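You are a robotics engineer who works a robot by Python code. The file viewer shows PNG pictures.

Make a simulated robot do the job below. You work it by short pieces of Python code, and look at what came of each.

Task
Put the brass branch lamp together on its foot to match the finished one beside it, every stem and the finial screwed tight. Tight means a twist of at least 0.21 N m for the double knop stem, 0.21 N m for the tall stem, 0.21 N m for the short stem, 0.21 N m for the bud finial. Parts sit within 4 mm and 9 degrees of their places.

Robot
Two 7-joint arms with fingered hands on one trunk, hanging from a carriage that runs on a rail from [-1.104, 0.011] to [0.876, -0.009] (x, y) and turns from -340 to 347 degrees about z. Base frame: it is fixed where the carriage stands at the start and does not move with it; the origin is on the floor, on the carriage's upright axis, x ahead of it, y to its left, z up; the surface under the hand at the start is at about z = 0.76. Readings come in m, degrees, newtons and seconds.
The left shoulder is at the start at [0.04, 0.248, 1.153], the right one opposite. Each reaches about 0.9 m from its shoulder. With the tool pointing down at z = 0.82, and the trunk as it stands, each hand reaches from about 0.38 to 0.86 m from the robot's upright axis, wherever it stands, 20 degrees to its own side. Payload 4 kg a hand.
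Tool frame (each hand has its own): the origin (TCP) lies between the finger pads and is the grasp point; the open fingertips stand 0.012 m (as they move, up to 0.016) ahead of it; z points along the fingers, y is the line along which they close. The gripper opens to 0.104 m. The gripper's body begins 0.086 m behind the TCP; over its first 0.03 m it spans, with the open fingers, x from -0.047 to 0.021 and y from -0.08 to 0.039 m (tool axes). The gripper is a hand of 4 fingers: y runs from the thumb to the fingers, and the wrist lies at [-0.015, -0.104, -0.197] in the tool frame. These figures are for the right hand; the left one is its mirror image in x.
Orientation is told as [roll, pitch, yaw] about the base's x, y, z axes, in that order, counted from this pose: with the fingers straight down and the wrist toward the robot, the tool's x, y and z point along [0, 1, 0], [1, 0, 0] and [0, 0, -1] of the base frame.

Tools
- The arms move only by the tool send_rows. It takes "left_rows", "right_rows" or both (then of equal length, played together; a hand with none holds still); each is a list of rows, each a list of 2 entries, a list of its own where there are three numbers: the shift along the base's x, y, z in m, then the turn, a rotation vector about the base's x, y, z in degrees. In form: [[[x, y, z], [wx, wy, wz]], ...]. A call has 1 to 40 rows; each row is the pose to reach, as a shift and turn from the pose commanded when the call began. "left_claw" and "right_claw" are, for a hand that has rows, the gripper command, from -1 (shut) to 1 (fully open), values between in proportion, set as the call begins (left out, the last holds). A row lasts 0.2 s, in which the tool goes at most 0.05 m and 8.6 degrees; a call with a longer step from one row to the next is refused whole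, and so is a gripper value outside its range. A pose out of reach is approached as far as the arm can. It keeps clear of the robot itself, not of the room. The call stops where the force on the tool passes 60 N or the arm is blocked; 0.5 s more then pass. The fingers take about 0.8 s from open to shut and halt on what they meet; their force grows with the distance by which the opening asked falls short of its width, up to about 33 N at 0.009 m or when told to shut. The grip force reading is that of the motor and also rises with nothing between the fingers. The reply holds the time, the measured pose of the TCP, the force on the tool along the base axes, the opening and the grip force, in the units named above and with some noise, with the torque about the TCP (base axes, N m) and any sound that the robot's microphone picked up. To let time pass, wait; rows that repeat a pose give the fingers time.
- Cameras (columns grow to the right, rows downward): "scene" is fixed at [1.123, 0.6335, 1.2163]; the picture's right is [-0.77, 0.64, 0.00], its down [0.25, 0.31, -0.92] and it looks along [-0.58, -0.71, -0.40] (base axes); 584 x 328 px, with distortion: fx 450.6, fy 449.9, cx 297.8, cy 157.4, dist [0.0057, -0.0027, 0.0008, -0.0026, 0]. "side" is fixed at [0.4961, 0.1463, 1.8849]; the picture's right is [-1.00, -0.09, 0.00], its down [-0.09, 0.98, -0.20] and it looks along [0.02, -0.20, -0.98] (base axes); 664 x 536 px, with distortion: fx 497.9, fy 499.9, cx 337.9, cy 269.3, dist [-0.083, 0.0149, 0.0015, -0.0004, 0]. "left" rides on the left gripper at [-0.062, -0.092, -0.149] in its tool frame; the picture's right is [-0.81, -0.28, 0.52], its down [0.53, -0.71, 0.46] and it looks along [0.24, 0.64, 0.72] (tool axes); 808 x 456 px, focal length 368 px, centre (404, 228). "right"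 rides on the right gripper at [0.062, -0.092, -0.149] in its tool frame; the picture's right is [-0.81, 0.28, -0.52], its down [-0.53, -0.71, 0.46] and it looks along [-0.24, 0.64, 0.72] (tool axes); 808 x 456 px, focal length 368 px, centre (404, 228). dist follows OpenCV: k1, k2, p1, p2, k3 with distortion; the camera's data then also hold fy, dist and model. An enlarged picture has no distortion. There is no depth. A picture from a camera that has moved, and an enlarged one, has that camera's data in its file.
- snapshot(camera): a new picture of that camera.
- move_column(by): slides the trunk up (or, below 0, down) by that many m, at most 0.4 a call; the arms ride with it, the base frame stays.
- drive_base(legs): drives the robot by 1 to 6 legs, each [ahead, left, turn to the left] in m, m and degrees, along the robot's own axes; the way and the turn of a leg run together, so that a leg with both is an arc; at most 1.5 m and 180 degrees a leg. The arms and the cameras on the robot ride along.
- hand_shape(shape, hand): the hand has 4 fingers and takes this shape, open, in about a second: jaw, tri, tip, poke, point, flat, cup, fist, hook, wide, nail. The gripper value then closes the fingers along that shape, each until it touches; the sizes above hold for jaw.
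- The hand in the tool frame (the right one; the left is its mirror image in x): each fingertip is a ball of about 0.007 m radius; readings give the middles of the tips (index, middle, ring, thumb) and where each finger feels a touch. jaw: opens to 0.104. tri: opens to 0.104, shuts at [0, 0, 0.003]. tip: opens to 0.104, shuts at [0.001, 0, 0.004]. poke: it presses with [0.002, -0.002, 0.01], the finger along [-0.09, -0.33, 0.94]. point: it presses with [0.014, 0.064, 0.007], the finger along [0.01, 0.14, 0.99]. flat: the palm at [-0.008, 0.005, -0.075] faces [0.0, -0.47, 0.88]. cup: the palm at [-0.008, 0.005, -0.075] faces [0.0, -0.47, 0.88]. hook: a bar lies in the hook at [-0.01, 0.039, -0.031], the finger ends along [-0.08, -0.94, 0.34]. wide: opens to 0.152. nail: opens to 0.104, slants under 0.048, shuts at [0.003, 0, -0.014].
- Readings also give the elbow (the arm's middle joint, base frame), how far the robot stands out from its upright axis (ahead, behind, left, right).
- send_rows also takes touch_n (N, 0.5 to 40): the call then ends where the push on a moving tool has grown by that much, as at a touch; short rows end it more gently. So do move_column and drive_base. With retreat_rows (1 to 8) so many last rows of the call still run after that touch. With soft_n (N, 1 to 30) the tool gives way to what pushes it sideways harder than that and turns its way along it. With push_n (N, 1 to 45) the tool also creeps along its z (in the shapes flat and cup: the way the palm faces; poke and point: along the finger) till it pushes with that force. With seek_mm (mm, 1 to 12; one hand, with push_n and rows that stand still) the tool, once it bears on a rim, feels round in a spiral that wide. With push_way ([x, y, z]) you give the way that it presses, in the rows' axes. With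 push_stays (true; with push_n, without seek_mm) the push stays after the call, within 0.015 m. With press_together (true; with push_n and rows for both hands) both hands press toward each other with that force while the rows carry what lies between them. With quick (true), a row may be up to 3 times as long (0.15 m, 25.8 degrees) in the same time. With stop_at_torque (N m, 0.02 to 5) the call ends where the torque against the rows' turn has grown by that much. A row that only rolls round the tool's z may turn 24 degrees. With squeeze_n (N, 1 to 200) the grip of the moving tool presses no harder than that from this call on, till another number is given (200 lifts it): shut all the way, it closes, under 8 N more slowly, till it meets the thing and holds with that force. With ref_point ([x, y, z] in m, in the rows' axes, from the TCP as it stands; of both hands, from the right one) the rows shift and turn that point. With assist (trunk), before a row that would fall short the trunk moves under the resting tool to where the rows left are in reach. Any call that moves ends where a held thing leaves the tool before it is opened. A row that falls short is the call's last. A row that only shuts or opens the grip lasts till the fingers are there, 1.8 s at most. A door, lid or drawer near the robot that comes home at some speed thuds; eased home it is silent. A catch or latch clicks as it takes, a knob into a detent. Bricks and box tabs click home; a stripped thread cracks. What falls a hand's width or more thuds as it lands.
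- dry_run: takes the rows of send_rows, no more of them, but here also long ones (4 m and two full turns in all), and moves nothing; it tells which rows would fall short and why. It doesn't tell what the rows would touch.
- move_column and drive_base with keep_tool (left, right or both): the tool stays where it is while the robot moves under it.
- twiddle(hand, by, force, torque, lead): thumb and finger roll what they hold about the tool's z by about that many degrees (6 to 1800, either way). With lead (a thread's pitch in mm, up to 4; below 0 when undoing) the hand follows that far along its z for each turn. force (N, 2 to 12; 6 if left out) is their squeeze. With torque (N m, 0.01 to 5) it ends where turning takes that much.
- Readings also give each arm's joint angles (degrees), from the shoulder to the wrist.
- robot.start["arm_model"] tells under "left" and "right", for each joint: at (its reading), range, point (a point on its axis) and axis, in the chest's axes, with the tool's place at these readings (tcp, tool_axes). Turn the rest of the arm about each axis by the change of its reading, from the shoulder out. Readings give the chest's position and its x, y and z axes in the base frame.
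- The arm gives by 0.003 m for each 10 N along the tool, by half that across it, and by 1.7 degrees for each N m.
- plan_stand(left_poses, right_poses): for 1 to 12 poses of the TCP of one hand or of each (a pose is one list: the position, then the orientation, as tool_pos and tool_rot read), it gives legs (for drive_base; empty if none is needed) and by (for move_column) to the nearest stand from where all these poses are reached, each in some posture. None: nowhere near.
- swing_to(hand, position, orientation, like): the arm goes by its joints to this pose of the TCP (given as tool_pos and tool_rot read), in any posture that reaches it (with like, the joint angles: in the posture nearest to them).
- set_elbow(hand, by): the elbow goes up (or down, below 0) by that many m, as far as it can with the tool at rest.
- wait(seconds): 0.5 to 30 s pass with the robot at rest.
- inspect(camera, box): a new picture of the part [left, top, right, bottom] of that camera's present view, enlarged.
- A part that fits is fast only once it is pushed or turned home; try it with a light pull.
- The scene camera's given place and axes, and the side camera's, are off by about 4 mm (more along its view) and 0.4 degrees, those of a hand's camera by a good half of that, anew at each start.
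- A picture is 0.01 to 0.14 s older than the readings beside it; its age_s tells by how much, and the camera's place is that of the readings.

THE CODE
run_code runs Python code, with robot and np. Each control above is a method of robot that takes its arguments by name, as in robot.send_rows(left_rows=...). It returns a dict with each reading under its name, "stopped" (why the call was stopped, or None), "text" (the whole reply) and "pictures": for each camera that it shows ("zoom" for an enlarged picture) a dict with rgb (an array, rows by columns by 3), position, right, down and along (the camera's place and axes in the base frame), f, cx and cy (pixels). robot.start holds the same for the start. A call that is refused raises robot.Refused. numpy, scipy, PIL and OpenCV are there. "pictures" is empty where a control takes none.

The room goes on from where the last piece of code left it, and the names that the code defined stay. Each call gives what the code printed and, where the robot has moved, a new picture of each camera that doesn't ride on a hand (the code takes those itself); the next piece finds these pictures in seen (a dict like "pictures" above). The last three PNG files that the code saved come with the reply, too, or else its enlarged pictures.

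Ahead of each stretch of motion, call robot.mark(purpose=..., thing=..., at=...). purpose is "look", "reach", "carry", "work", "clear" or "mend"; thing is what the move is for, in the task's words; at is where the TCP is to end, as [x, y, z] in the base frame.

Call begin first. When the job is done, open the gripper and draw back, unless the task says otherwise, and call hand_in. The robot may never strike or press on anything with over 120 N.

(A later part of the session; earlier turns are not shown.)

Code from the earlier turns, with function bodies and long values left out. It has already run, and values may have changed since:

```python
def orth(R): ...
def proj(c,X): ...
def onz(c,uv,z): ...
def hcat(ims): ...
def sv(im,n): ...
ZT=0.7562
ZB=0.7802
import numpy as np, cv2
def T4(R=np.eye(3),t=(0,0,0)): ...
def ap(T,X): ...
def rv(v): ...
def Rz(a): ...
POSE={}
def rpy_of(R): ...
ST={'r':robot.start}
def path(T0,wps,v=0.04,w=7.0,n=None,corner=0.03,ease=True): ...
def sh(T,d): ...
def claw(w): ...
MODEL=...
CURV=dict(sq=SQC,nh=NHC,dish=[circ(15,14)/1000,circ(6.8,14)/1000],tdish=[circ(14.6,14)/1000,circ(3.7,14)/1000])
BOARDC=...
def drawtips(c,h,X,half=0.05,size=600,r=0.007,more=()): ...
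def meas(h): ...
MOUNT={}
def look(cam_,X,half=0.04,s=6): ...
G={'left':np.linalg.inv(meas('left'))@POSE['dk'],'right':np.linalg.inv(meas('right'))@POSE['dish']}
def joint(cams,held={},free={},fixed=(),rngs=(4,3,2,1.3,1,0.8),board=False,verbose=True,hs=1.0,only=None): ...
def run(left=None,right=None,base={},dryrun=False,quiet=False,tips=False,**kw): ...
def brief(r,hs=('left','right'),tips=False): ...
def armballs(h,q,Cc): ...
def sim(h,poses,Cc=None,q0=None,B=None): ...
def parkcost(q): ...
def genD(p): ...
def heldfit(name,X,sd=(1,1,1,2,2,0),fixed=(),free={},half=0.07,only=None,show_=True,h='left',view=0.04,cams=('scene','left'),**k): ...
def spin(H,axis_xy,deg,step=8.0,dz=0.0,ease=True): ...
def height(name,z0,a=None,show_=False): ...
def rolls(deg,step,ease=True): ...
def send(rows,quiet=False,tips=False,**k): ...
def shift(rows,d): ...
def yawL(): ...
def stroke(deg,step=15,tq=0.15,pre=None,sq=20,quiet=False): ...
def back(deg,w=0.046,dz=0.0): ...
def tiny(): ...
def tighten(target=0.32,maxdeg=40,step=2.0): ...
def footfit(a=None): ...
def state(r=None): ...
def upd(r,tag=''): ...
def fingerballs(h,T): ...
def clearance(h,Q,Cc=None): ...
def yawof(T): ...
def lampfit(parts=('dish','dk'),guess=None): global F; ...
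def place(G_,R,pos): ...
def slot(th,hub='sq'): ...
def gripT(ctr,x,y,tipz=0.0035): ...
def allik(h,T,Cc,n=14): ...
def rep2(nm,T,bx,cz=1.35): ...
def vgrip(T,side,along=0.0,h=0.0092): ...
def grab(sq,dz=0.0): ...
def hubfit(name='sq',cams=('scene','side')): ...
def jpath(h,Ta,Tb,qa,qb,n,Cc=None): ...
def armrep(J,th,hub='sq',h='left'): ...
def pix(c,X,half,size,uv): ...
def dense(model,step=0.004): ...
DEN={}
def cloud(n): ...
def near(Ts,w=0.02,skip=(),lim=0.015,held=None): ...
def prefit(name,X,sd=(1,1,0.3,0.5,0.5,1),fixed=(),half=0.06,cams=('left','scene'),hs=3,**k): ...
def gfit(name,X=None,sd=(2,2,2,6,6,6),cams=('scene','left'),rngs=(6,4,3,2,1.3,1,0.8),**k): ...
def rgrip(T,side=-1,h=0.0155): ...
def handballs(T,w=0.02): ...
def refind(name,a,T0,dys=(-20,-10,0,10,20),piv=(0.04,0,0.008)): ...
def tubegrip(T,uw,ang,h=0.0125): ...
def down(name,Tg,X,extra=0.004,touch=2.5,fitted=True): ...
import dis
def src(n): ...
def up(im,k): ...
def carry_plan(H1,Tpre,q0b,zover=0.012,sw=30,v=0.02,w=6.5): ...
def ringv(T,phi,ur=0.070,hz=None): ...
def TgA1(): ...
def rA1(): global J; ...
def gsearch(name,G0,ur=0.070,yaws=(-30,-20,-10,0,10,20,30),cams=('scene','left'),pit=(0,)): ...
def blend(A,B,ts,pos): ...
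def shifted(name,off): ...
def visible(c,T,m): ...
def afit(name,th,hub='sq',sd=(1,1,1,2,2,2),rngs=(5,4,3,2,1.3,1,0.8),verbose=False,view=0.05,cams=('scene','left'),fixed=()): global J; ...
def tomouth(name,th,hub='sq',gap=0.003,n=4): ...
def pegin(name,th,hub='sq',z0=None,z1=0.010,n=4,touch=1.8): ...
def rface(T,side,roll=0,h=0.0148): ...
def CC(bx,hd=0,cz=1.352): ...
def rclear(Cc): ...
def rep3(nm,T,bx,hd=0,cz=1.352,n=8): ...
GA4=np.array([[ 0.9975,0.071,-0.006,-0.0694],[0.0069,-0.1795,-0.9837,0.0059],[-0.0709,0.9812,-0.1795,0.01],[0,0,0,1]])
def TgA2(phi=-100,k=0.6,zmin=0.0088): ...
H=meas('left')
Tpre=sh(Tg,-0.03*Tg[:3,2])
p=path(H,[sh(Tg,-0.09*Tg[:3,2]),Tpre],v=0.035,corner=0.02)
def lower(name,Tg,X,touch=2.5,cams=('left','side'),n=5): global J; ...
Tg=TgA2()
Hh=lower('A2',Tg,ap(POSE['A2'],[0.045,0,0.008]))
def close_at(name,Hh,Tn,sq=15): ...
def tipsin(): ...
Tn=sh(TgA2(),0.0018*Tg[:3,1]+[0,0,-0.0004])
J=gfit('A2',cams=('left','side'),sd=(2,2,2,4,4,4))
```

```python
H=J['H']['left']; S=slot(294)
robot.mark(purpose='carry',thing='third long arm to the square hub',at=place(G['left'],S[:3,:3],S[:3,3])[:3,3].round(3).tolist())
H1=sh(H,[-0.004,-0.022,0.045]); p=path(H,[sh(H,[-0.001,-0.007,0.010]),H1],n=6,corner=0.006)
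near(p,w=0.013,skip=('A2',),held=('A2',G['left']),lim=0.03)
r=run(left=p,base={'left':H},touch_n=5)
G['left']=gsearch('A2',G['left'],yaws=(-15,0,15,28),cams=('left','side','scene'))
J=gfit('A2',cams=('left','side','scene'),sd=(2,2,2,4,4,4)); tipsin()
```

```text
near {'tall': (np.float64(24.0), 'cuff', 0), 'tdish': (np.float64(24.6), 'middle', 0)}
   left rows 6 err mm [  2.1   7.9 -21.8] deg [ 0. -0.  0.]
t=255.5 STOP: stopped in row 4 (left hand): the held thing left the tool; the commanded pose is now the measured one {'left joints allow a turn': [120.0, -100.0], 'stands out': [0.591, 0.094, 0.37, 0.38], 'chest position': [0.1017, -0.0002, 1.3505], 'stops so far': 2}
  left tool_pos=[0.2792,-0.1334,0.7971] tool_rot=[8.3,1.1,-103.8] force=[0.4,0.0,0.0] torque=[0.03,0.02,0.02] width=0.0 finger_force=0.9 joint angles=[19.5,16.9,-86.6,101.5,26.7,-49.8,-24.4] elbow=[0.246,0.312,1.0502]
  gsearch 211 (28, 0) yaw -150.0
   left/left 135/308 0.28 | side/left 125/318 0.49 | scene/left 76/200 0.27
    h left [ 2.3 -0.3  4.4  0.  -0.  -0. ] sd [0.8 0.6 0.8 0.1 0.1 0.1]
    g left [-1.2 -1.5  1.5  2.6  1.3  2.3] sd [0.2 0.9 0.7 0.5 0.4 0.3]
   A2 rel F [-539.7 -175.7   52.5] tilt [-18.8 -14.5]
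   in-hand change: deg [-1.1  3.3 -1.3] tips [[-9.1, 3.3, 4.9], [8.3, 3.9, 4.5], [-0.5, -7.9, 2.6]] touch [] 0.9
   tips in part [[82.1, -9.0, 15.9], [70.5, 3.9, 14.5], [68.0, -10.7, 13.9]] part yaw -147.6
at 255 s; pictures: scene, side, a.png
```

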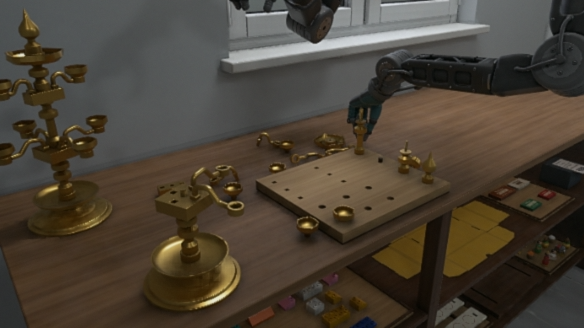

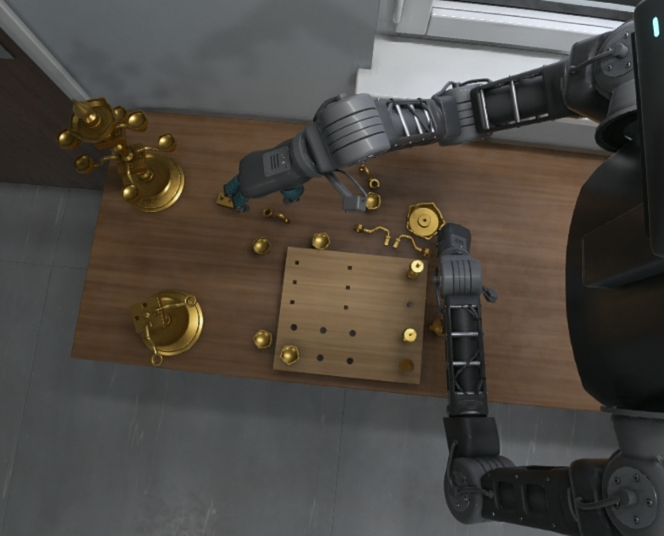

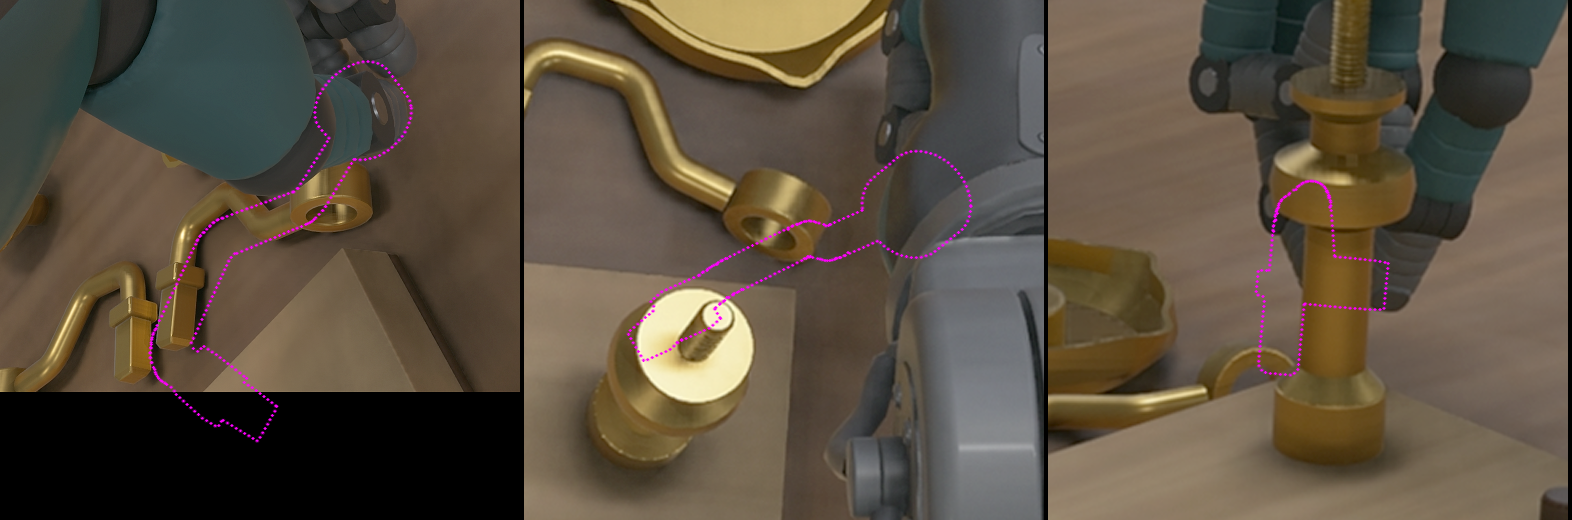

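```python
a=look('side',np.array([0.38,-0.165,0.765]),0.12)
Rm=POSE['A4'].copy()
R0=np.array([[0.2324,0.2211,-0.9472],[0.9687,0.035,0.2458],[0.0875,-0.9746,-0.206]]); R0=orth(R0)
R1=Rz(158-76.5)@R0; c=np.array([0.322,-0.135,0.7675]); T0=T4(R1,c-R1@[0.07,0,0.0073])
T=refind('A2',a,T0,dys=(-10,0,10))
l=look('left',ap(T,[0.035,0,0.008]),0.08,s=3)
POSE['A2']=T
J=joint({'side':a,'left':l},free={'A2':(3,3,1,3,3,3),'A3':(1,1,0.3,1,1,1),'tdish':(1,1,0.1,0.1,0.1,0.1),'c3':(1,1,0.3,0.5,0.5,0.1)},hs=3,rngs=(5,3,2,1.3,1))
for n in ('A2','A3'): POSE[n]=J['P'][n]; print(n,np.round(POSE[n],4), np.round(ap(POSE[n],[0.07,0,0.0073]),4))
sv(hcat([drawtips(J['C'][c],None,np.array([0.38,-0.165,0.765]),0.12,size=800,more=[(MODEL[n],J['P'][n],CURV.get(n,())) for n in J['P']]) for c in ('side','left')]),'a.png')
print(np.round(BOARDC,4) if not isinstance(BOARDC,list) else [np.round(b,4).tolist() for b in BOARDC[:2]])
```

```text
refind 261.0 278
   side/A2 400/400 0.20 | side/A3 400/400 0.19 | side/tdish 415/474 0.35 | side/c3 89/159 0.43 | left/A2 9/353 0.25 | left/A3 50/347 0.14 | left/tdish 0/184 -1.00
    h left [ 0.4  1.8 -1.7  0.   0.   0. ] sd [2.3 0.6 1.2 0.1 0.1 0.1]
    p A2 [ 0.1  0.2 -0.3 -1.5  1.2  0.2] sd [0.1 0.3 0.7 0.7 0.9 0.3]
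    p A3 [-0.1 -0.1  0.1  0.  -0.2  0.1] sd [0.1 0.1 0.3 0.6 0.5 0.2]
    p tdish [ 0.3  0.4  0.  -0.   0.  -0. ] sd [0.1 0.1 0.1 0.1 0.1 0.1]
    p c3 [ 1.6 -1.4  0.   0.1  0.   0. ] sd [0.2 0.3 0.3 0.5 0.5 0.1]
A2 [[-0.915  -0.0192 -0.4029  0.387 ]
 [ 0.3915  0.1979 -0.8986 -0.1539]
 [ 0.097  -0.98   -0.1736  0.7626]
 [ 0.      0.      0.      1.    ]] [ 0.32   -0.1331  0.7681]
A3 [[ 0.9825 -0.1348 -0.1285  0.411 ]
 [-0.1485 -0.1511 -0.9773 -0.1589]
 [ 0.1123  0.9793 -0.1685  0.7613]
 [ 0.      0.      0.      1.    ]] [ 0.4789 -0.1764  0.7679]
[[[0.6077, -0.0848, 0.7802], [0.6169, -0.0848, 0.7802], [0.6169, -0.0756, 0.7802], [0.6077, -0.0756, 0.7802]], [[0.4875, -0.0836, 0.7802], [0.4967, -0.0836, 0.7802], [0.4967, -0.0744, 0.7802], [0.4875, -0.0744, 0.7802]]]
at 255 s; pictures: a.png
```

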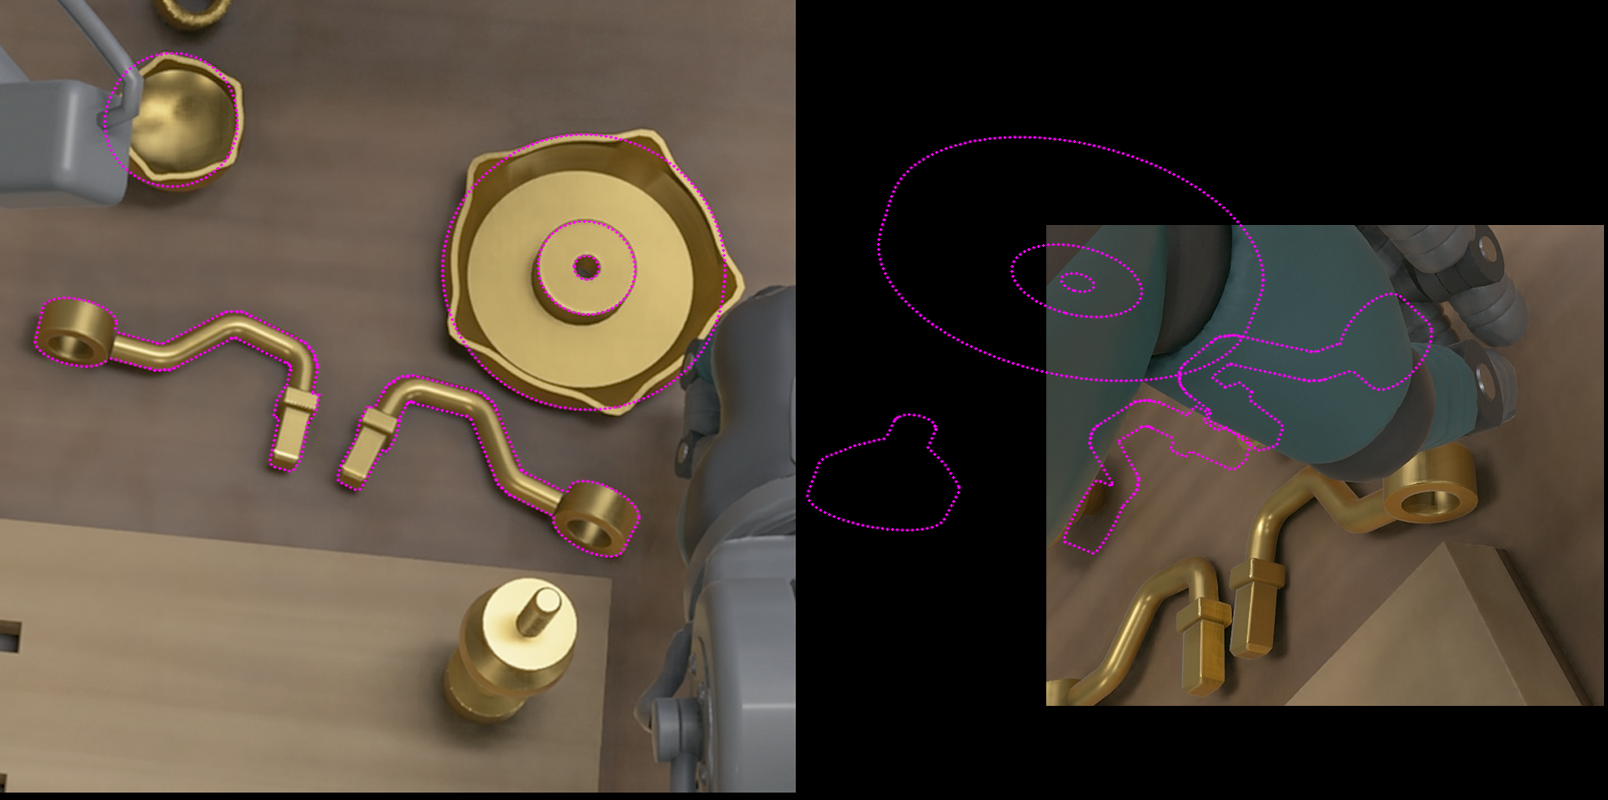

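```python
s=robot.snapshot(camera='left'); pc=s['pictures']['left']; print(pc['position'],pc['along'], s.get('left_tool_pos'), s.get('clock'))
T=meas('left')@MOUNT['left']; print(np.round(T[:3,3],4),np.round(T[:3,2],3)); print(ST['r']['left_tool_pos'],ST['r']['left_tool_rot'])
l=look('left',ap(POSE['A2'],[0.035,0,0.008]),0.12,s=2)
print(l['pos'],J['C']['left']['pos'])
sv(drawtips(l,'left',ap(POSE['A2'],[0.035,0,0.008]),0.12,size=900,more=[(MODEL[n],POSE[n],CURV.get(n,())) for n in ('A2','A3','tall')]),'a.png')
```

```text
[ 0.222  -0.0268  0.9376] [ 0.1844 -0.6958 -0.6941] None None
[ 0.1401 -0.2119  0.8911] [ 0.646  0.355 -0.676]
[0.2792, -0.1334, 0.7971] [8.3, 1.1, -103.8]
[ 0.1401 -0.2119  0.8911] [ 0.1406 -0.2102  0.8894]
at 255 s; pictures: a.png
```

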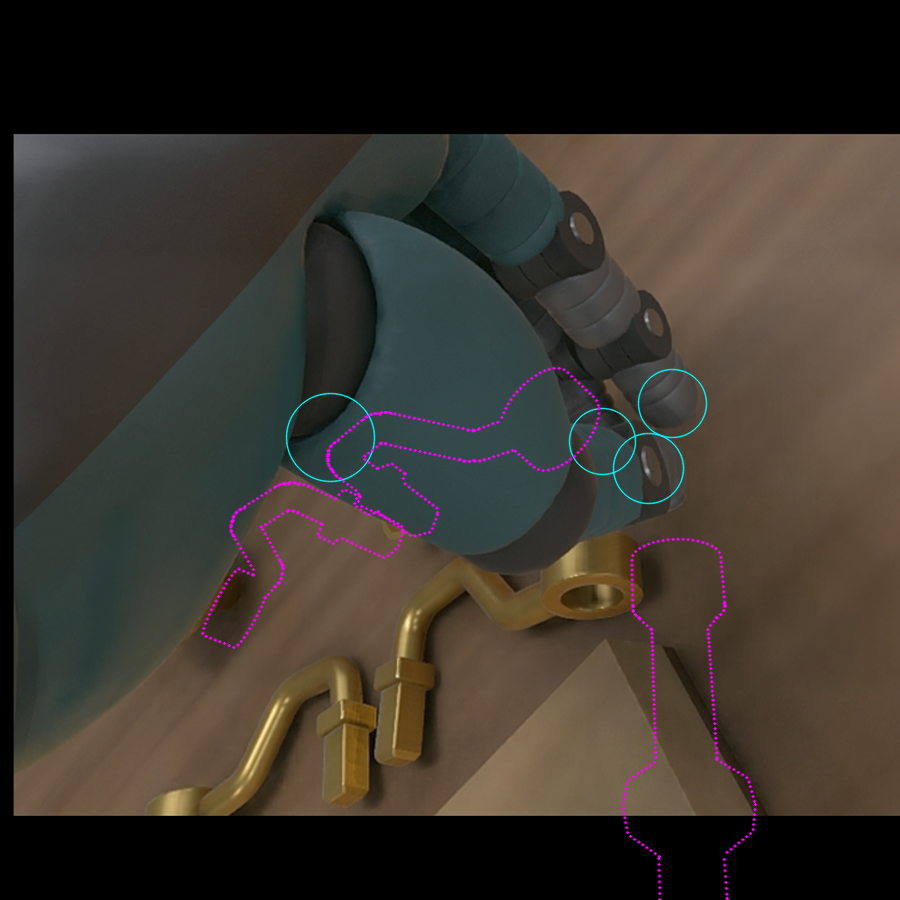

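```python
import types
def gl(co):
    s={i.argval for i in dis.get_instructions(co) if i.opname=='LOAD_GLOBAL'}
    for k in co.co_consts:
        if hasattr(k,'co_code'): s|=gl(k)
    return s
use={}
for n,v in list(globals().items()):
    if isinstance(v,types.FunctionType) and v.__globals__ is globals():
        for g_ in gl(v.__code__):
            if g_ in globals() and not callable(globals()[g_]) and not isinstance(globals()[g_],types.ModuleType): use.setdefault(g_,[]).append(n)
print({k:v[:4] for k,v in use.items()})
R0=np.array([[0.,1,0],[1,0,0],[0,0,-1]])
T=meas('left')@MOUNT['left']; print(np.round(T[:3,3],4),np.round(T[:3,2],3))
a=look('side',np.array([0.38,-0.165,0.765]),0.12); l=look('left',ap(POSE['A2'],[0.035,0,0.008]),0.09,s=3)
J=joint({'side':a,'left':l},free={'A2':(3,3,1,3,3,3),'A3':(1,1,0.3,1,1,1)},hs=3,rngs=(5,3,2,1.3,1))
for n in ('A2','A3'): POSE[n]=J['P'][n]; print(n,np.round(POSE[n],4), np.round(ap(POSE[n],[0.07,0,0.0073]),4))
sv(drawtips(J['C']['left'],'left',ap(POSE['A2'],[0.035,0,0.008]),0.09,size=800,more=[(MODEL[n],POSE[n],CURV.get(n,())) for n in ('A2','A3','tall')]),'a.png')
```

```text
{'robot': ['zoom', 'dry', 'snap', '_go'], 'SZ': ['mosaic', '_look'], 'BASEK': ['mosaic'], 'keys': ['res'], 'names': ['res'], 'obs': ['res'], 'bn': ['res'], 'PIC': ['res'], 'EZ': ['vrect', 'upright', 'level', 'swivel'], 'SPH': ['capsule'], 'C': ['TS', 'trial'], 'pL': ['genS'], 'R0': ['Rtool', 'rpy_of'], 'AM': ['fk', 'ik', 'chk', 'dik'], 'ST': ['upd', 'meas', 'chest', 'simq'], 'LOG': ['upd'], 'OFF': ['meas'], 'CMD': ['plan', 'dry', 'go', 'sync'], 'HE': ['snap'], 'MODEL': ['fitcam', 'joint', 'heldfit', 'height'], 'POSE': ['fitcam', 'joint', 'envd', '_envd'], 'CURV': ['fitcam', 'joint', 'heldfit', 'hubfit'], 'BOARDC': ['fitcam', 'joint'], 'CAL': ['calrep'], 'MOUNT':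 ['look', 'joint', 'parkcost'], 'NOM': ['trial'], 'T0': ['trial'], 'D': ['_look'], 'bx': ['parkcost'], 'cz': ['parkcost'], 'F': ['parkcost', 'heldfit', 'height', 'stroke'], 'RL': ['envd', '_envd'], 'G': ['heldfit', 'gfit', 'tomouth', 'pegin'], 'Z0': ['stroke', 'back'], 'FOOT': ['footfit', 'lampfit'], 'FB': ['footfit', 'lampfit'], 'ONLAMP': ['lampfit'], 'nB': ['vgrip'], 'tB': ['vgrip'], 'B_': ['vgrip'], 'ZT': ['vgrip', 'rgrip', 'tubegrip', 'TgA2'], 'DEN': ['cloud', 'near'], 'J': ['tomouth', 'pegin', 'rA1', 'afit'], 'ZB': ['TgA1'], 'qR': ['rclear']}
[ 0.2198 -0.0257  0.9357] [ 0.186 -0.697 -0.693]
   side/A2 400/400 0.23 | side/A3 400/400 0.18 | left/A2 313/373 0.16 | left/A3 335/336 0.15
    h left [ 1.2 -0.4 -1.7 -0.  -0.  -0. ] sd [0.6 0.5 0.7 0.1 0.1 0.1]
    p A2 [-0.2 -0.5 -1.1 -0.2 -1.1  0.1] sd [0.1 0.1 0.3 0.4 0.4 0.2]
    p A3 [-0.  -0.1  0.2  0.9  1.6 -0.3] sd [0.1 0.1 0.3 0.3 0.3 0.1]
A2 [[-0.9171 -0.0009 -0.3987  0.3868]
 [ 0.391   0.1938 -0.8998 -0.1544]
 [ 0.078  -0.981  -0.1774  0.7615]
 [ 0.      0.      0.      1.    ]] [ 0.3196 -0.1336  0.7657]
A3 [[ 0.9844 -0.109  -0.138   0.411 ]
 [-0.1549 -0.166  -0.9739 -0.159 ]
 [ 0.0832  0.9801 -0.1803  0.7614]
 [ 0.      0.      0.      1.    ]] [ 0.4789 -0.177   0.7659]
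at 255 s; pictures: a.png
```

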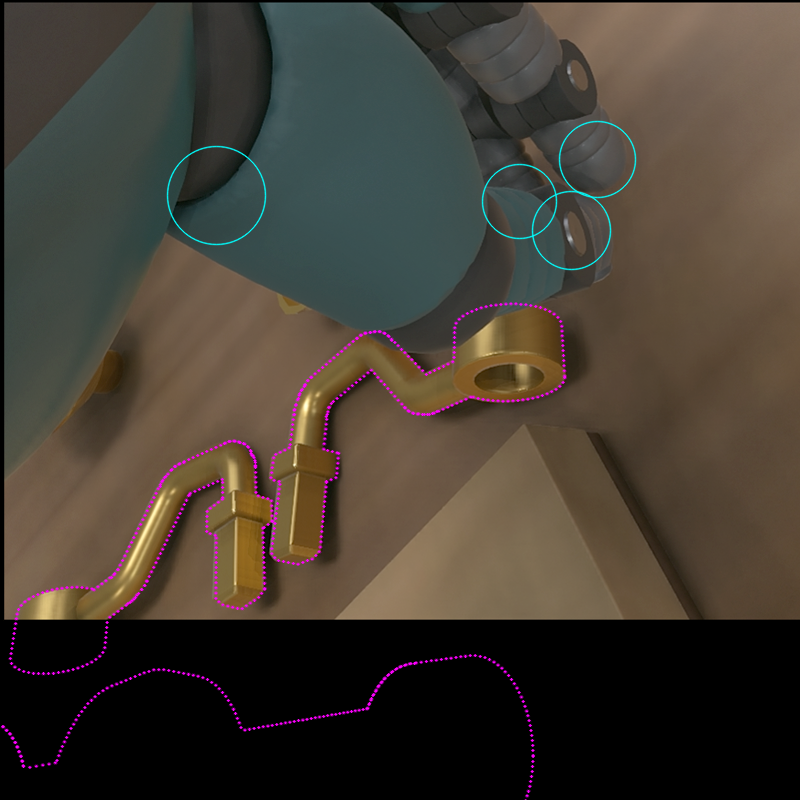

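```python
Xc=np.array([0.38,-0.165,0.765])
def pixw(c,X,half,size,uv,z):
    zz=(np.asarray(X)-c['pos'])@c['R'][2]; m=proj(c,X); k=size/(2*half*c['f']/zz); return onz(c,(np.array(uv)-size/2)/k+m,z)
cb=pixw(a,Xc,0.12,800,(611,578),ZB); cb2=pixw(a,Xc,0.12,800,(0,520),ZB); print(cb,cb2)
ex=(cb2-cb)/np.linalg.norm(cb2-cb); POSE['board']=T4(Rz(np.degrees(np.arctan2(ex[1],ex[0]))),[cb[0],cb[1],ZT])
MODEL['board']=[np.array([[x,y,z] for x in (0,0.318) for y in (0,0.275) for z in (0,0.024)])]
g_=np.mgrid[0:0.3181:0.002,0:0.2751:0.002].reshape(2,-1).T; DEN['board']=np.c_[g_,np.full(len(g_),0.024)]
e_=DEN['board'][(g_[:,0]<0.001)|(g_[:,1]<0.001)|(g_[:,0]>0.317)|(g_[:,1]>0.273)]; DEN['board']=np.vstack([DEN['board']]+[e_-[0,0,d] for d in (0.004,0.008,0.012,0.016,0.02)])
POSE['c3'][:3,3]+=[0.0005,-0.0005,0]
for roll in (0,15,25,35,45):
    Tg=rface(POSE['A2'],+1,roll); print('A2 roll',roll,np.round(rpy_of(Tg[:3,:3]))); near([Tg,sh(Tg,-0.01*Tg[:3,2]),sh(Tg,-0.03*Tg[:3,2])],w=0.018,skip=('A2',),lim=0.02)
for roll in (-15,0,15):
    Tg=rface(POSE['A3'],+1,roll); print('A3 roll',roll,np.round(rpy_of(Tg[:3,:3]))); near([Tg,sh(Tg,-0.01*Tg[:3,2]),sh(Tg,-0.03*Tg[:3,2])],w=0.024,skip=('A3',),lim=0.02)
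```

```text
[ 0.3164 -0.1126  0.7802] [ 0.4963 -0.1137  0.7802]
A2 roll 0 [   0.    0. -114.]
  near {'tall': (np.float64(-18.8), 'cuff', 0), 'tdish': (np.float64(-2.4), 'middle', 0), 'board': (np.float64(-7.4), 'thumb', 0)}
A2 roll 15 [  15.    0. -114.]
  near {'tall': (np.float64(-6.4), 'cuff', 0), 'tdish': (np.float64(-0.0), 'middle', 0), 'board': (np.float64(-7.1), 'thumb', 0)}
A2 roll 25 [  25.    0. -114.]
  near {'tall': (np.float64(12.8), 'palm', 0), 'tdish': (np.float64(1.6), 'middle', 0), 'board': (np.float64(-6.4), 'thumb', 0)}
A2 roll 35 [  35.   -0. -114.]
  near {'tall': (np.float64(19.8), 'thumb', 0), 'tdish': (np.float64(3.1), 'middle', 0), 'board': (np.float64(-7.5), 'thumb', 1)}
A2 roll 45 [  45.    0. -114.]
  near {'tdish': (np.float64(4.5), 'middle', 0), 'board': (np.float64(-8.1), 'thumb', 0)}
A3 roll -15 [-15.  -0. -98.]
  near {'c3': (np.float64(1.6), 'index', 0)}
A3 roll 0 [  0.   0. -98.]
  near {'c3': (np.float64(-0.8), 'index', 0)}
A3 roll 15 [ 15.   0. -98.]
  near {'c3': (np.float64(-4.0), 'index', 0), 'tall': (np.float64(17.4), 'cam', 0)}
at 255 s; pictures: none, as the robot has not moved
```

```python
def rface(T,side,roll=0,h=0.0148,lean=0,zs=None,dy=0.0):
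    Tg=rgrip(T,side,h+((zs-ZT) if zs else 0)); c=Tg[:3,3]+0.0035*Tg[:3,2]+dy*Tg[:3,1]; R=Tg[:3,:3]@rv([0,roll,0])@rv([lean,0,0]); return T4(R,c-0.0035*R[:,2])
for roll,lean in ((0,0),(-10,0),(-10,-8),(-10,8),(0,-8),(0,8)):
    Tg=rface(POSE['A3'],+1,roll,lean=lean); print('A3',roll,lean,np.round(rpy_of(Tg[:3,:3])),'tips z',np.round((ap(Tg,[[-0.0087,0.017,0.004],[0.0087,0.017,0.004],[0,-0.017,0.003]])[:,2]-ZT)*1000,1)); near([Tg,sh(Tg,-0.01*Tg[:3,2]),sh(Tg,-0.02*Tg[:3,2])],w=0.021,lim=0.02)
def lying(T,ring_xy,Uyaw,zs):
    R=Rz(Uyaw-np.degrees(np.arctan2(T[1,0],T[0,0])))@T[:3,:3]; c=ap(T,[0.07,0,0.0073]); return T4(R,np.r_[ring_xy,zs+0.0108]-R@[0.07,0,0.0073])
for Uy in (-90,-110):
    Tl=lying(POSE['A3'],(0.56,-0.05),Uy,ZB)
    for bx in (0.2,0.3):
        rep3('set U%d'%Uy,rface(Tl,+1,zs=ZB),bx,n=5); rep3('regrip',rface(Tl,-1,zs=ZB),bx,n=5)
GV=T4(rv([0,180,0]))@GA4; GV=GA4@T4(Rz(180),[0.14,0,0]); S=slot(24)
for bx in (0.3,0.36): rep3('slot24',place(GV,S[:3,:3],S[:3,3]),bx)
```

```text
A3 0 0 [  0.   0. -98.] tips z [10.8 10.8 11.8]
  near {'A3': (np.float64(3.2), 'middle', 1), 'c3': (np.float64(-0.2), 'index', 0)}
A3 -10 0 [-10.   0. -98.] tips z [12.3  9.3 11.8]
  near {'A3': (np.float64(3.1), 'index', 1), 'c3': (np.float64(1.7), 'index', 0)}
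A3 -10 -8 [-10.  -8. -97.] tips z [14.7 11.6  9.5]
  near {'A3': (np.float64(2.7), 'index', 1), 'c3': (np.float64(6.3), 'index', 0)}
A3 -10 8 [-10.   8. -99.] tips z [10.   7.  14.1]
  near {'A3': (np.float64(3.7), 'index', 0), 'c3': (np.float64(-4.9), 'index', 0)}
A3 0 -8 [  0.  -8. -98.] tips z [13.2 13.2  9.4]
  near {'A3': (np.float64(2.7), 'middle', 1), 'c3': (np.float64(5.0), 'index', 0)}
A3 0 8 [  0.   8. -98.] tips z [ 8.4  8.4 14.2]
  near {'A3': (np.float64(3.9), 'index', 0), 'c3': (np.float64(-6.7), 'index', 0)}
set U-90 bx 0.2 hd 0 cz 1.352 right {'sill': (0.062, 'elbow')}
      [  38.   -5.  -66.   50. -118.   98.   51.] sw 40 elb [0.45 0.19 1.11] {}
      [  46.   -3.  -82.   50.   80.  -91. -126.] sw 59 elb [0.47 0.2  1.13] {}
regrip bx 0.2 hd 0 cz 1.352 right {'sill': (0.062, 'elbow')}
      [ 20.  14. -79.  94. -14. -78.  82.] sw 33 elb [0.36 0.3  1.05] {}
      [  12.   12.  -70.   94.  160.   76. -105.] sw 22 elb [0.32 0.29 1.04] {}
set U-90 bx 0.3 hd 0 cz 1.352 right {'sill': (0.062, 'elbow'), 'wall': (0.069, 'elbow')}
      [  30.    4.  -74.   74. -116.   96.   66.] sw 40 elb [0.51 0.24 1.07] {}
      [  46.    6.  -95.   74.   85.  -82. -110.] sw 65 elb [0.57 0.25 1.12] {}
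regrip bx 0.3 hd 0 cz 1.352 right {'sill': (0.062, 'elbow'), 'wall': (0.069, 'elbow')}
      [  5.  15. -77. 102. -29. -82.  81.] sw 12 elb [0.37 0.3  1.03] {}
      [  28.   16. -100.  102.  -12.  -89.  101.] sw 40 elb [0.48 0.31 1.07] {}
      [ 16.  17. -88. 102. -21. -86.  91.] sw 26 elb [0.43 0.31 1.04] {}
      [   1.   14.  -73.  102.  149.   80. -102.] sw 7 elb [0.35 0.3  1.03] {}
set U-110 bx 0.2 hd 0 cz 1.352 right {'sill': (0.062, 'elbow')}
      [  39.  -11.  -69.   45. -125.  104.   35.] sw 40 elb [0.45 0.16 1.12] {}
regrip bx 0.2 hd 0 cz 1.352 right {'sill': (0.062, 'elbow')}
      [ 23.  20. -80.  97.  -8. -65.  67.] sw 40 elb [0.37 0.33 1.06] {}
      [  -3.    8.  -51.   97.  161.   59. -142.] sw 4 elb [0.24 0.27 1.03] {}
set U-110 bx 0.3 hd 0 cz 1.352 right {'sill': (0.062, 'elbow'), 'wall': (0.069, 'elbow')}
      [  32.   -1.  -77.   70. -121.  104.   51.] sw 40 elb [0.52 0.21 1.08] {}
regrip bx 0.3 hd 0 cz 1.352 right {'sill': (0.062, 'elbow'), 'wall': (0.069, 'elbow')}
      [ 22.  23. -93. 106. -15. -73.  79.] sw 35 elb [0.45 0.34 1.06] {}
      [   1.   20.  -71.  106.  155.   67. -120.] sw 11 elb [0.35 0.33 1.04] {}
slot24 bx 0.3 hd 0 cz 1.352 right {'sill': (0.062, 'elbow'), 'wall': (0.069, 'elbow')}
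      [ 34.  21. -34.  62.  69. -56. 123.] sw 40 elb [0.53 0.35 1.11] {}
      [  34.   21.  -34.   62. -111.   56.  -57.] sw 40 elb [0.53 0.35 1.11] {}
      [  86.   23. -142.   62. -161.  -22.   74.] sw 138 elb [0.64 0.36 1.3 ] {}
slot24 bx 0.36 hd 0 cz 1.352 right {'wall': (0.069, 'elbow')}
      [ 22.  26. -30.  80.  64. -57. 130.] sw 40 elb [0.54 0.38 1.09] {}
      [  22.   26.  -30.   80. -116.   57.  -50.] sw 40 elb [0.54 0.38 1.09] {}
      [  88.   32. -140.   80. -161.  -12.   67.] sw 132 elb [0.69 0.4  1.32] {}
at 255 s; pictures: none, as the robot has not moved
```

```python
def TgA3(): return rface(POSE['A3'],+1,0,h=0.0152,lean=-6)
H=J['H']['left']; Tg=TgA3(); Tpre=sh(Tg,-0.028*Tg[:3,2])
wp=blend(H,Tpre,[0.1,0.55,0.95],[[0.279,-0.15,0.85],[0.37,-0.185,0.868],Tpre[:3,3]+[-0.008,0,0.035]])+[Tpre]
p=path(H,wp,v=0.035,corner=0.02); print(len(p)); near(p,w=0.021,lim=0.03); Q=sim('left',p)
robot.mark(purpose='reach',thing='lying long arm (its ring)',at=Tg[:3,3].round(3).tolist())
r=run(left=p,base={'left':H},left_claw=claw(0.021))
X=ap(POSE['A3'],[0.06,0,0.012]); cs={c:look(c,X,0.075,s={'left':3}.get(c,6)) for c in ('left','scene','side')}
J=joint(cs,free={'A3':(1,1,0.3,0.5,0.5,1),'c3':(1,1,0.3,0.5,0.5,0.1)},hs=3,rngs=(7,5,3,2,1.3,1)); POSE['A3']=J['P']['A3']
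sv(hcat([drawtips(J['C'][c],'left',X+[0,0,0.008],0.07,size=520,more=[(MODEL[n],J['P'][n],()) for n in J['P']]) for c in cs]),'a.png')
print(np.round(J['H']['left'][:3,3]-TgA3()[:3,3],4))
```

```text
12
  near {'A3': (np.float64(15.5), 'index', 11), 'c3': (np.float64(21.9), 'index', 11), 'board': (np.float64(30.0), 'thumb', 0)}
  sim left [ 34.   2. -72.  65.  68. -47. -55.] e 0.000 sw 42 min j2 2 elb [0.33 0.23 1.08] {'tall': (0.022, 'palm', 0)}
   left rows 12 err mm [1.  0.4 2.9] deg [ 0.1  0.3 -0.1]
t=258.3  {'left joints allow a turn': [50.0, -80.0], 'stands out': [0.591, 0.094, 0.315, 0.38], 'chest position': [0.1018, -0.0002, 1.3506], 'stops so far': 2}
  left tool_pos=[0.4794,-0.1738,0.8059] tool_rot=[-0.3,-5.9,-98.1] force=[1.1,0.2,-0.1] torque=[0.01,0.01,-0.04] width=0.0196 finger_force=0.1 joint angles=[33.2,2.2,-70.7,66.4,67.5,-48.4,-54.9] elbow=[0.3258,0.2343,1.0862]
   left/A3 355/376 0.16 | left/c3 138/176 0.19 | scene/A3 300/315 0.44 | scene/c3 102/152 0.31 | side/A3 293/398 0.23 | side/c3 58/116 0.16
    h left [ 1.3  0.5 -1.3  0.1 -0.1 -0. ] sd [0.2 0.3 0.4 0.1 0.1 0.1]
    p A3 [-0.  -0.1  0.2 -0.3 -1.   0.5] sd [0.1 0.1 0.2 0.3 0.2 0.2]
    p c3 [-0.8  0.4  0.  -0.5 -0.2 -0. ] sd [0.1 0.2 0.2 0.4 0.4 0.1]
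[0.0027 0.0033 0.0294]
at 258 s; pictures: scene, side, a.png
```

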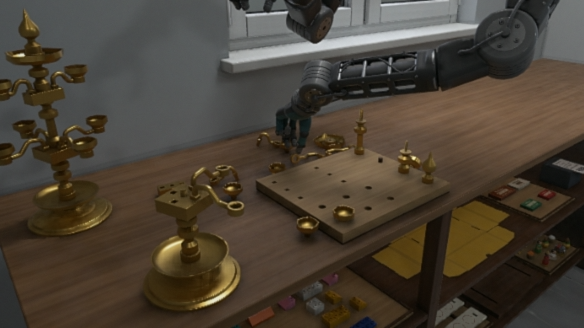

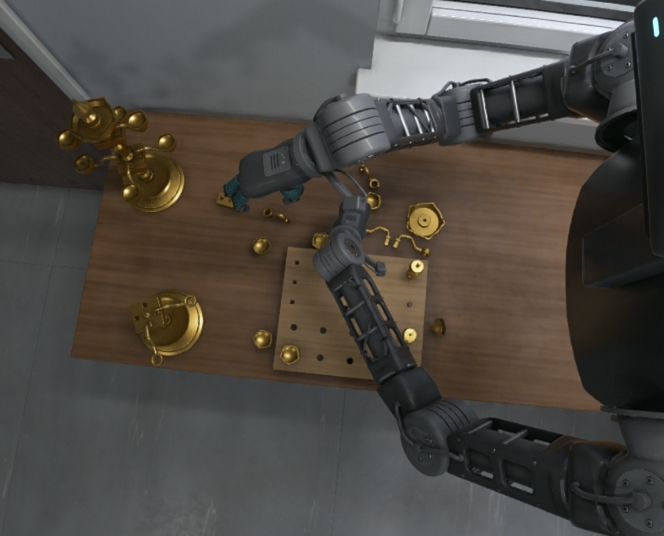

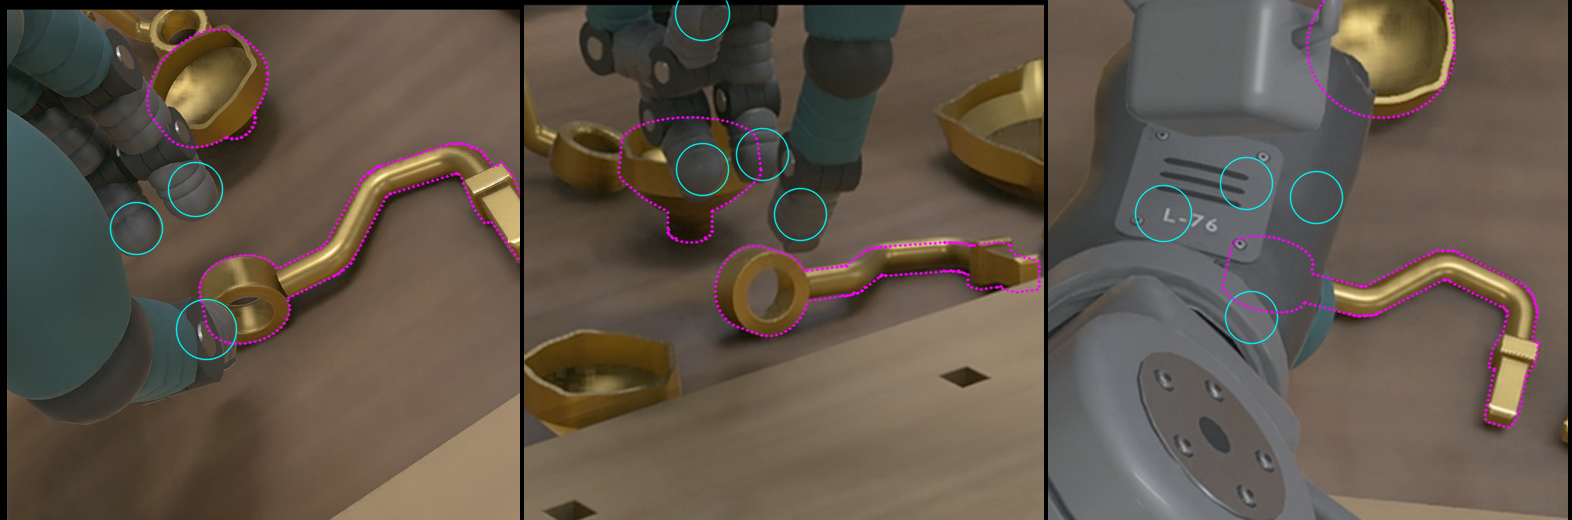

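```python
Tg=TgA3(); Hh=lower('A3',Tg,ap(POSE['A3'],[0.05,0,0.008]),cams=('left','scene'),n=6)
near([Hh],w=0.0196,lim=0.02)
```

```text
lower: False [0.2, 1.1, 0.3] None err [-1.  -0.9  0.2] tips in part [[59.2, 6.2, 25.4], [78.0, 4.0, 24.9], [67.8, -4.0, -8.6]]
  near {'A3': (np.float64(1.5), 'thumb', 0), 'c3': (np.float64(4.0), 'index', 0)}
at 260 s; pictures: scene, side, a.png
```

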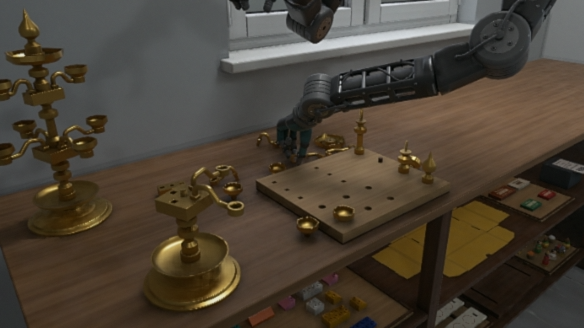

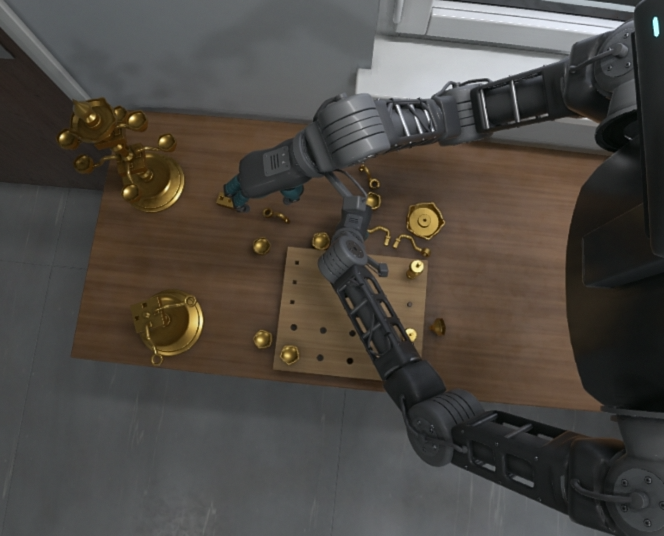

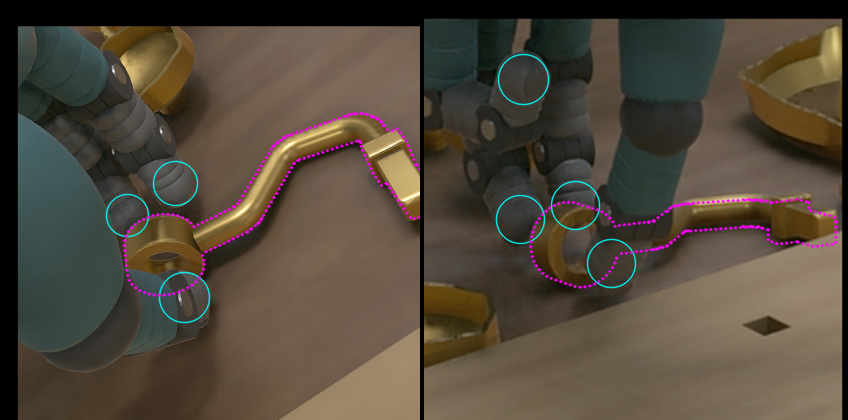

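```python
Tn=rface(POSE['A3'],+1,0,h=0.0148,lean=-2,dy=-0.0015)
T1=blend(Hh,Tn,[0.0,0.4,1.0],[Tn[:3,3]]*3)
r=run(left=T1+[Tn],base={'left':Hh},left_claw=-1,squeeze_n=16,quiet=True)
if r['left_finger_force']<13: r=upd(robot.wait(seconds=0.5))
brief(r,['left'],True)
G['left']=np.linalg.inv(Tn)@POSE['A3']
J=gfit('A3',sd=(3,3,3,10,10,10)); tipsin(); print(np.round(G['left'],3))
```

```text
t=261.3  {'left joints allow a turn': [40.0, -70.0], 'stands out': [0.591, 0.094, 0.311, 0.38], 'chest position': [0.1018, -0.0002, 1.3505], 'stops so far': 2}
  left tool_pos=[0.4769,-0.1735,0.7766] tool_rot=[0.2,-2.0,-97.0] force=[0.1,-0.2,-0.6] torque=[0.0,0.0,-0.02] width=0.0018 finger_force=16.1 shape=tri fingertips=[[-0.0096,0.0062,0.0051],[0.0095,0.0067,0.0043],[0.0249,-0.007,-0.0571],[0.0002,-0.0105,0.0031]] touch=[[-0.0099,0.0017,0.0037],[0.0093,0.0034,0.0026],None,[0.001,-0.0086,0.001]] joint angles=[32.9,-0.8,-72.5,61.0,63.2,-46.7,-52.7] elbow=[0.3259,0.2138,1.0834]
   scene/left 277/316 0.49 | left/left 320/376 0.18
    h left [ 1.4 -0.6 -1.2  0.  -0.  -0. ] sd [1.2 1.4 0.9 0.1 0.1 0.1]
    g left [-0.  -1.1 -3.4 -0.1  1.8 -0.9] sd [0.1 0.5 0.5 0.5 0.3 0.3]
   A3 rel F [-476.  -233.6    5.3] tilt [-152.8 -100. ]
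   in-hand change: deg [-0.3 -0.5 -1.9] tips [[-9.6, 6.2, 5.1], [9.5, 6.7, 4.3], [0.2, -10.5, 3.1]] touch [[-9.9, 1.7, 3.7], [9.3, 3.4, 2.6], None, [1.0, -8.6, 1.0]] 16.1
   tips in part [[60.3, 2.0, 16.9], [79.4, 1.1, 17.8], [70.4, -0.5, 0.4]] part yaw -6.2
[[ 0.995 -0.094  0.031 -0.07 ]
 [-0.011  0.209  0.978 -0.01 ]
 [-0.098 -0.973  0.207  0.009]
 [ 0.     0.     0.     1.   ]]
at 261 s; pictures: scene, side, a.png
```

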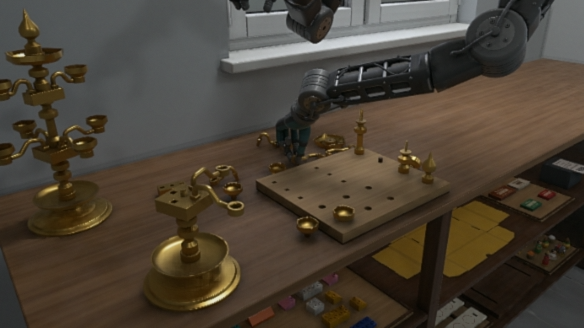

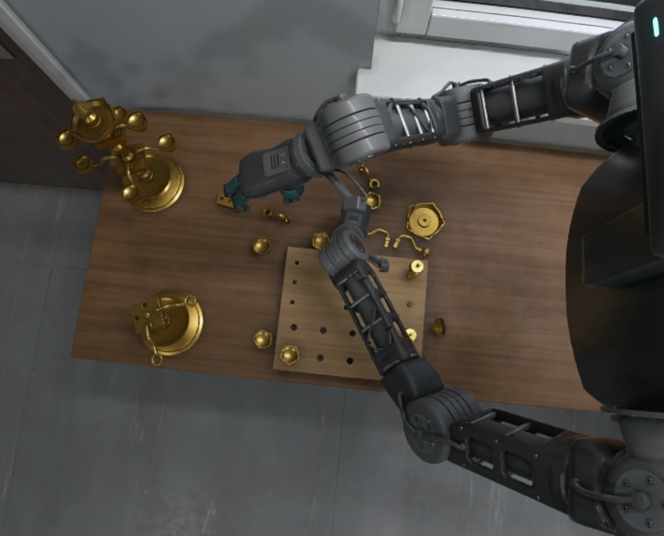

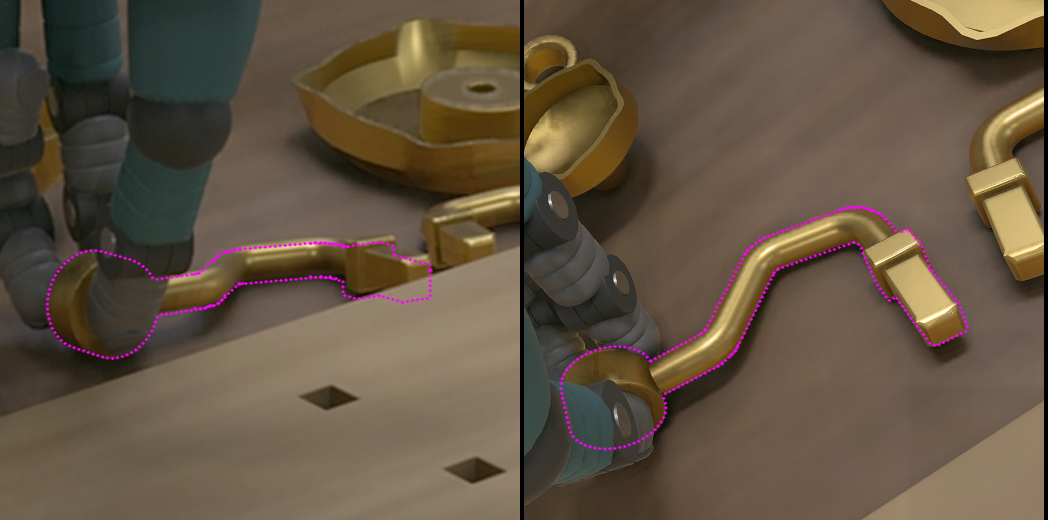

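```python
H=J['H']['left']; Gl=G['left']; W0=J['W']['left']
for xy,Uy in (((0.445,0.0),-85),((0.445,0.0),-100),((0.43,0.0),-100)):
    Tl=lying(POSE['A3'],xy,Uy,ZB); Ts=place(Gl,Tl[:3,:3],Tl[:3,3]); Tr=rface(Tl,-1,zs=ZB)
    print(xy,Uy,np.round(rpy_of(Ts[:3,:3])),np.round(rpy_of(Tr[:3,:3]))); rep3('set',Ts,0.102,n=5); rep3('regrip',Tr,0.102,n=5)
    near([Ts],w=0.024,skip=('A3','board'),lim=0.04); near([Tr],w=0.028,skip=('A3','board'),lim=0.04)
```

```text
(0.445, 0.0) -85 [   1.   -2. -176.] [0. 0. 6.]
set bx 0.102 hd 0 cz 1.352 right {'sill': (0.062, 'elbow')}
      [  32.    5.  -63.   65. -116.  101.   55.] sw 40 elb [0.33 0.25 1.08] {}
      [  35.    6.  -68.   65.   69.  -98. -124.] sw 46 elb [0.34 0.26 1.09] {}
regrip bx 0.102 hd 0 cz 1.352 right {'sill': (0.062, 'elbow')}
      [ 14.  20. -74. 101. -18. -80.  84.] sw 29 elb [0.23 0.33 1.05] {'tall': (0.03, 'cam', 0), 'short': (0.042, 'palm', 0)}
      [ 11.  19. -70. 101. 160.  79. -99.] sw 25 elb [0.21 0.33 1.04] {'tall': (0.029, 'cam', 0), 'short': (0.042, 'palm', 0)}
  near {}
  near {'tall': (np.float64(30.5), 'cam', 0)}
(0.445, 0.0) -100 [  1.  -2. 169.] [ 0.  0. -9.]
set bx 0.102 hd 0 cz 1.352 right {'sill': (0.062, 'elbow')}
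      [  34.    2.  -66.   62. -121.  106.   44.] sw 40 elb [0.33 0.23 1.09] {}
regrip bx 0.102 hd 0 cz 1.352 right {'sill': (0.062, 'elbow')}
      [ 20.  26. -80. 104. -12. -70.  76.] sw 40 elb [0.25 0.36 1.07] {'tall': (0.032, 'cam', 0), 'short': (0.041, 'palm', 0)}
      [   4.   21.  -62.  104.  161.   67. -119.] sw 21 elb [0.18 0.34 1.04] {'tall': (0.032, 'cam', 0), 'short': (0.041, 'palm', 0)}
  near {'short': (np.float64(36.9), 'index', 0)}
  near {'tall': (np.float64(38.7), 'cam', 0)}
(0.43, 0.0) -100 [  1.  -2. 169.] [ 0.  0. -9.]
set bx 0.102 hd 0 cz 1.352 right {'sill': (0.062, 'elbow')}
      [  33.    3.  -67.   65. -121.  106.   46.] sw 40 elb [0.33 0.24 1.08] {'tall': (0.041, 'knuckle', 0), 'short': (0.043, 'knuckle', 0)}
regrip bx 0.102 hd 0 cz 1.352 right {'sill': (0.062, 'elbow')}
      [ 20.  27. -82. 105. -13. -72.  79.] sw 40 elb [0.25 0.37 1.07] {'tall': (0.035, 'cam', 0), 'short': (0.031, 'palm', 0)}
      [  6.  23. -67. 105. -19. -68.  66.] sw 24 elb [0.19 0.35 1.05] {'tall': (0.035, 'cam', 0), 'short': (0.031, 'palm', 0)}
      [   6.   23.  -67.  105.  161.   68. -114.] sw 24 elb [0.19 0.35 1.05] {'tall': (0.035, 'cam', 0), 'short': (0.031, 'palm', 0)}
  near {'short': (np.float64(27.6), 'index', 0)}
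  near {}
at 261 s; pictures: none, as the robot has not moved
```

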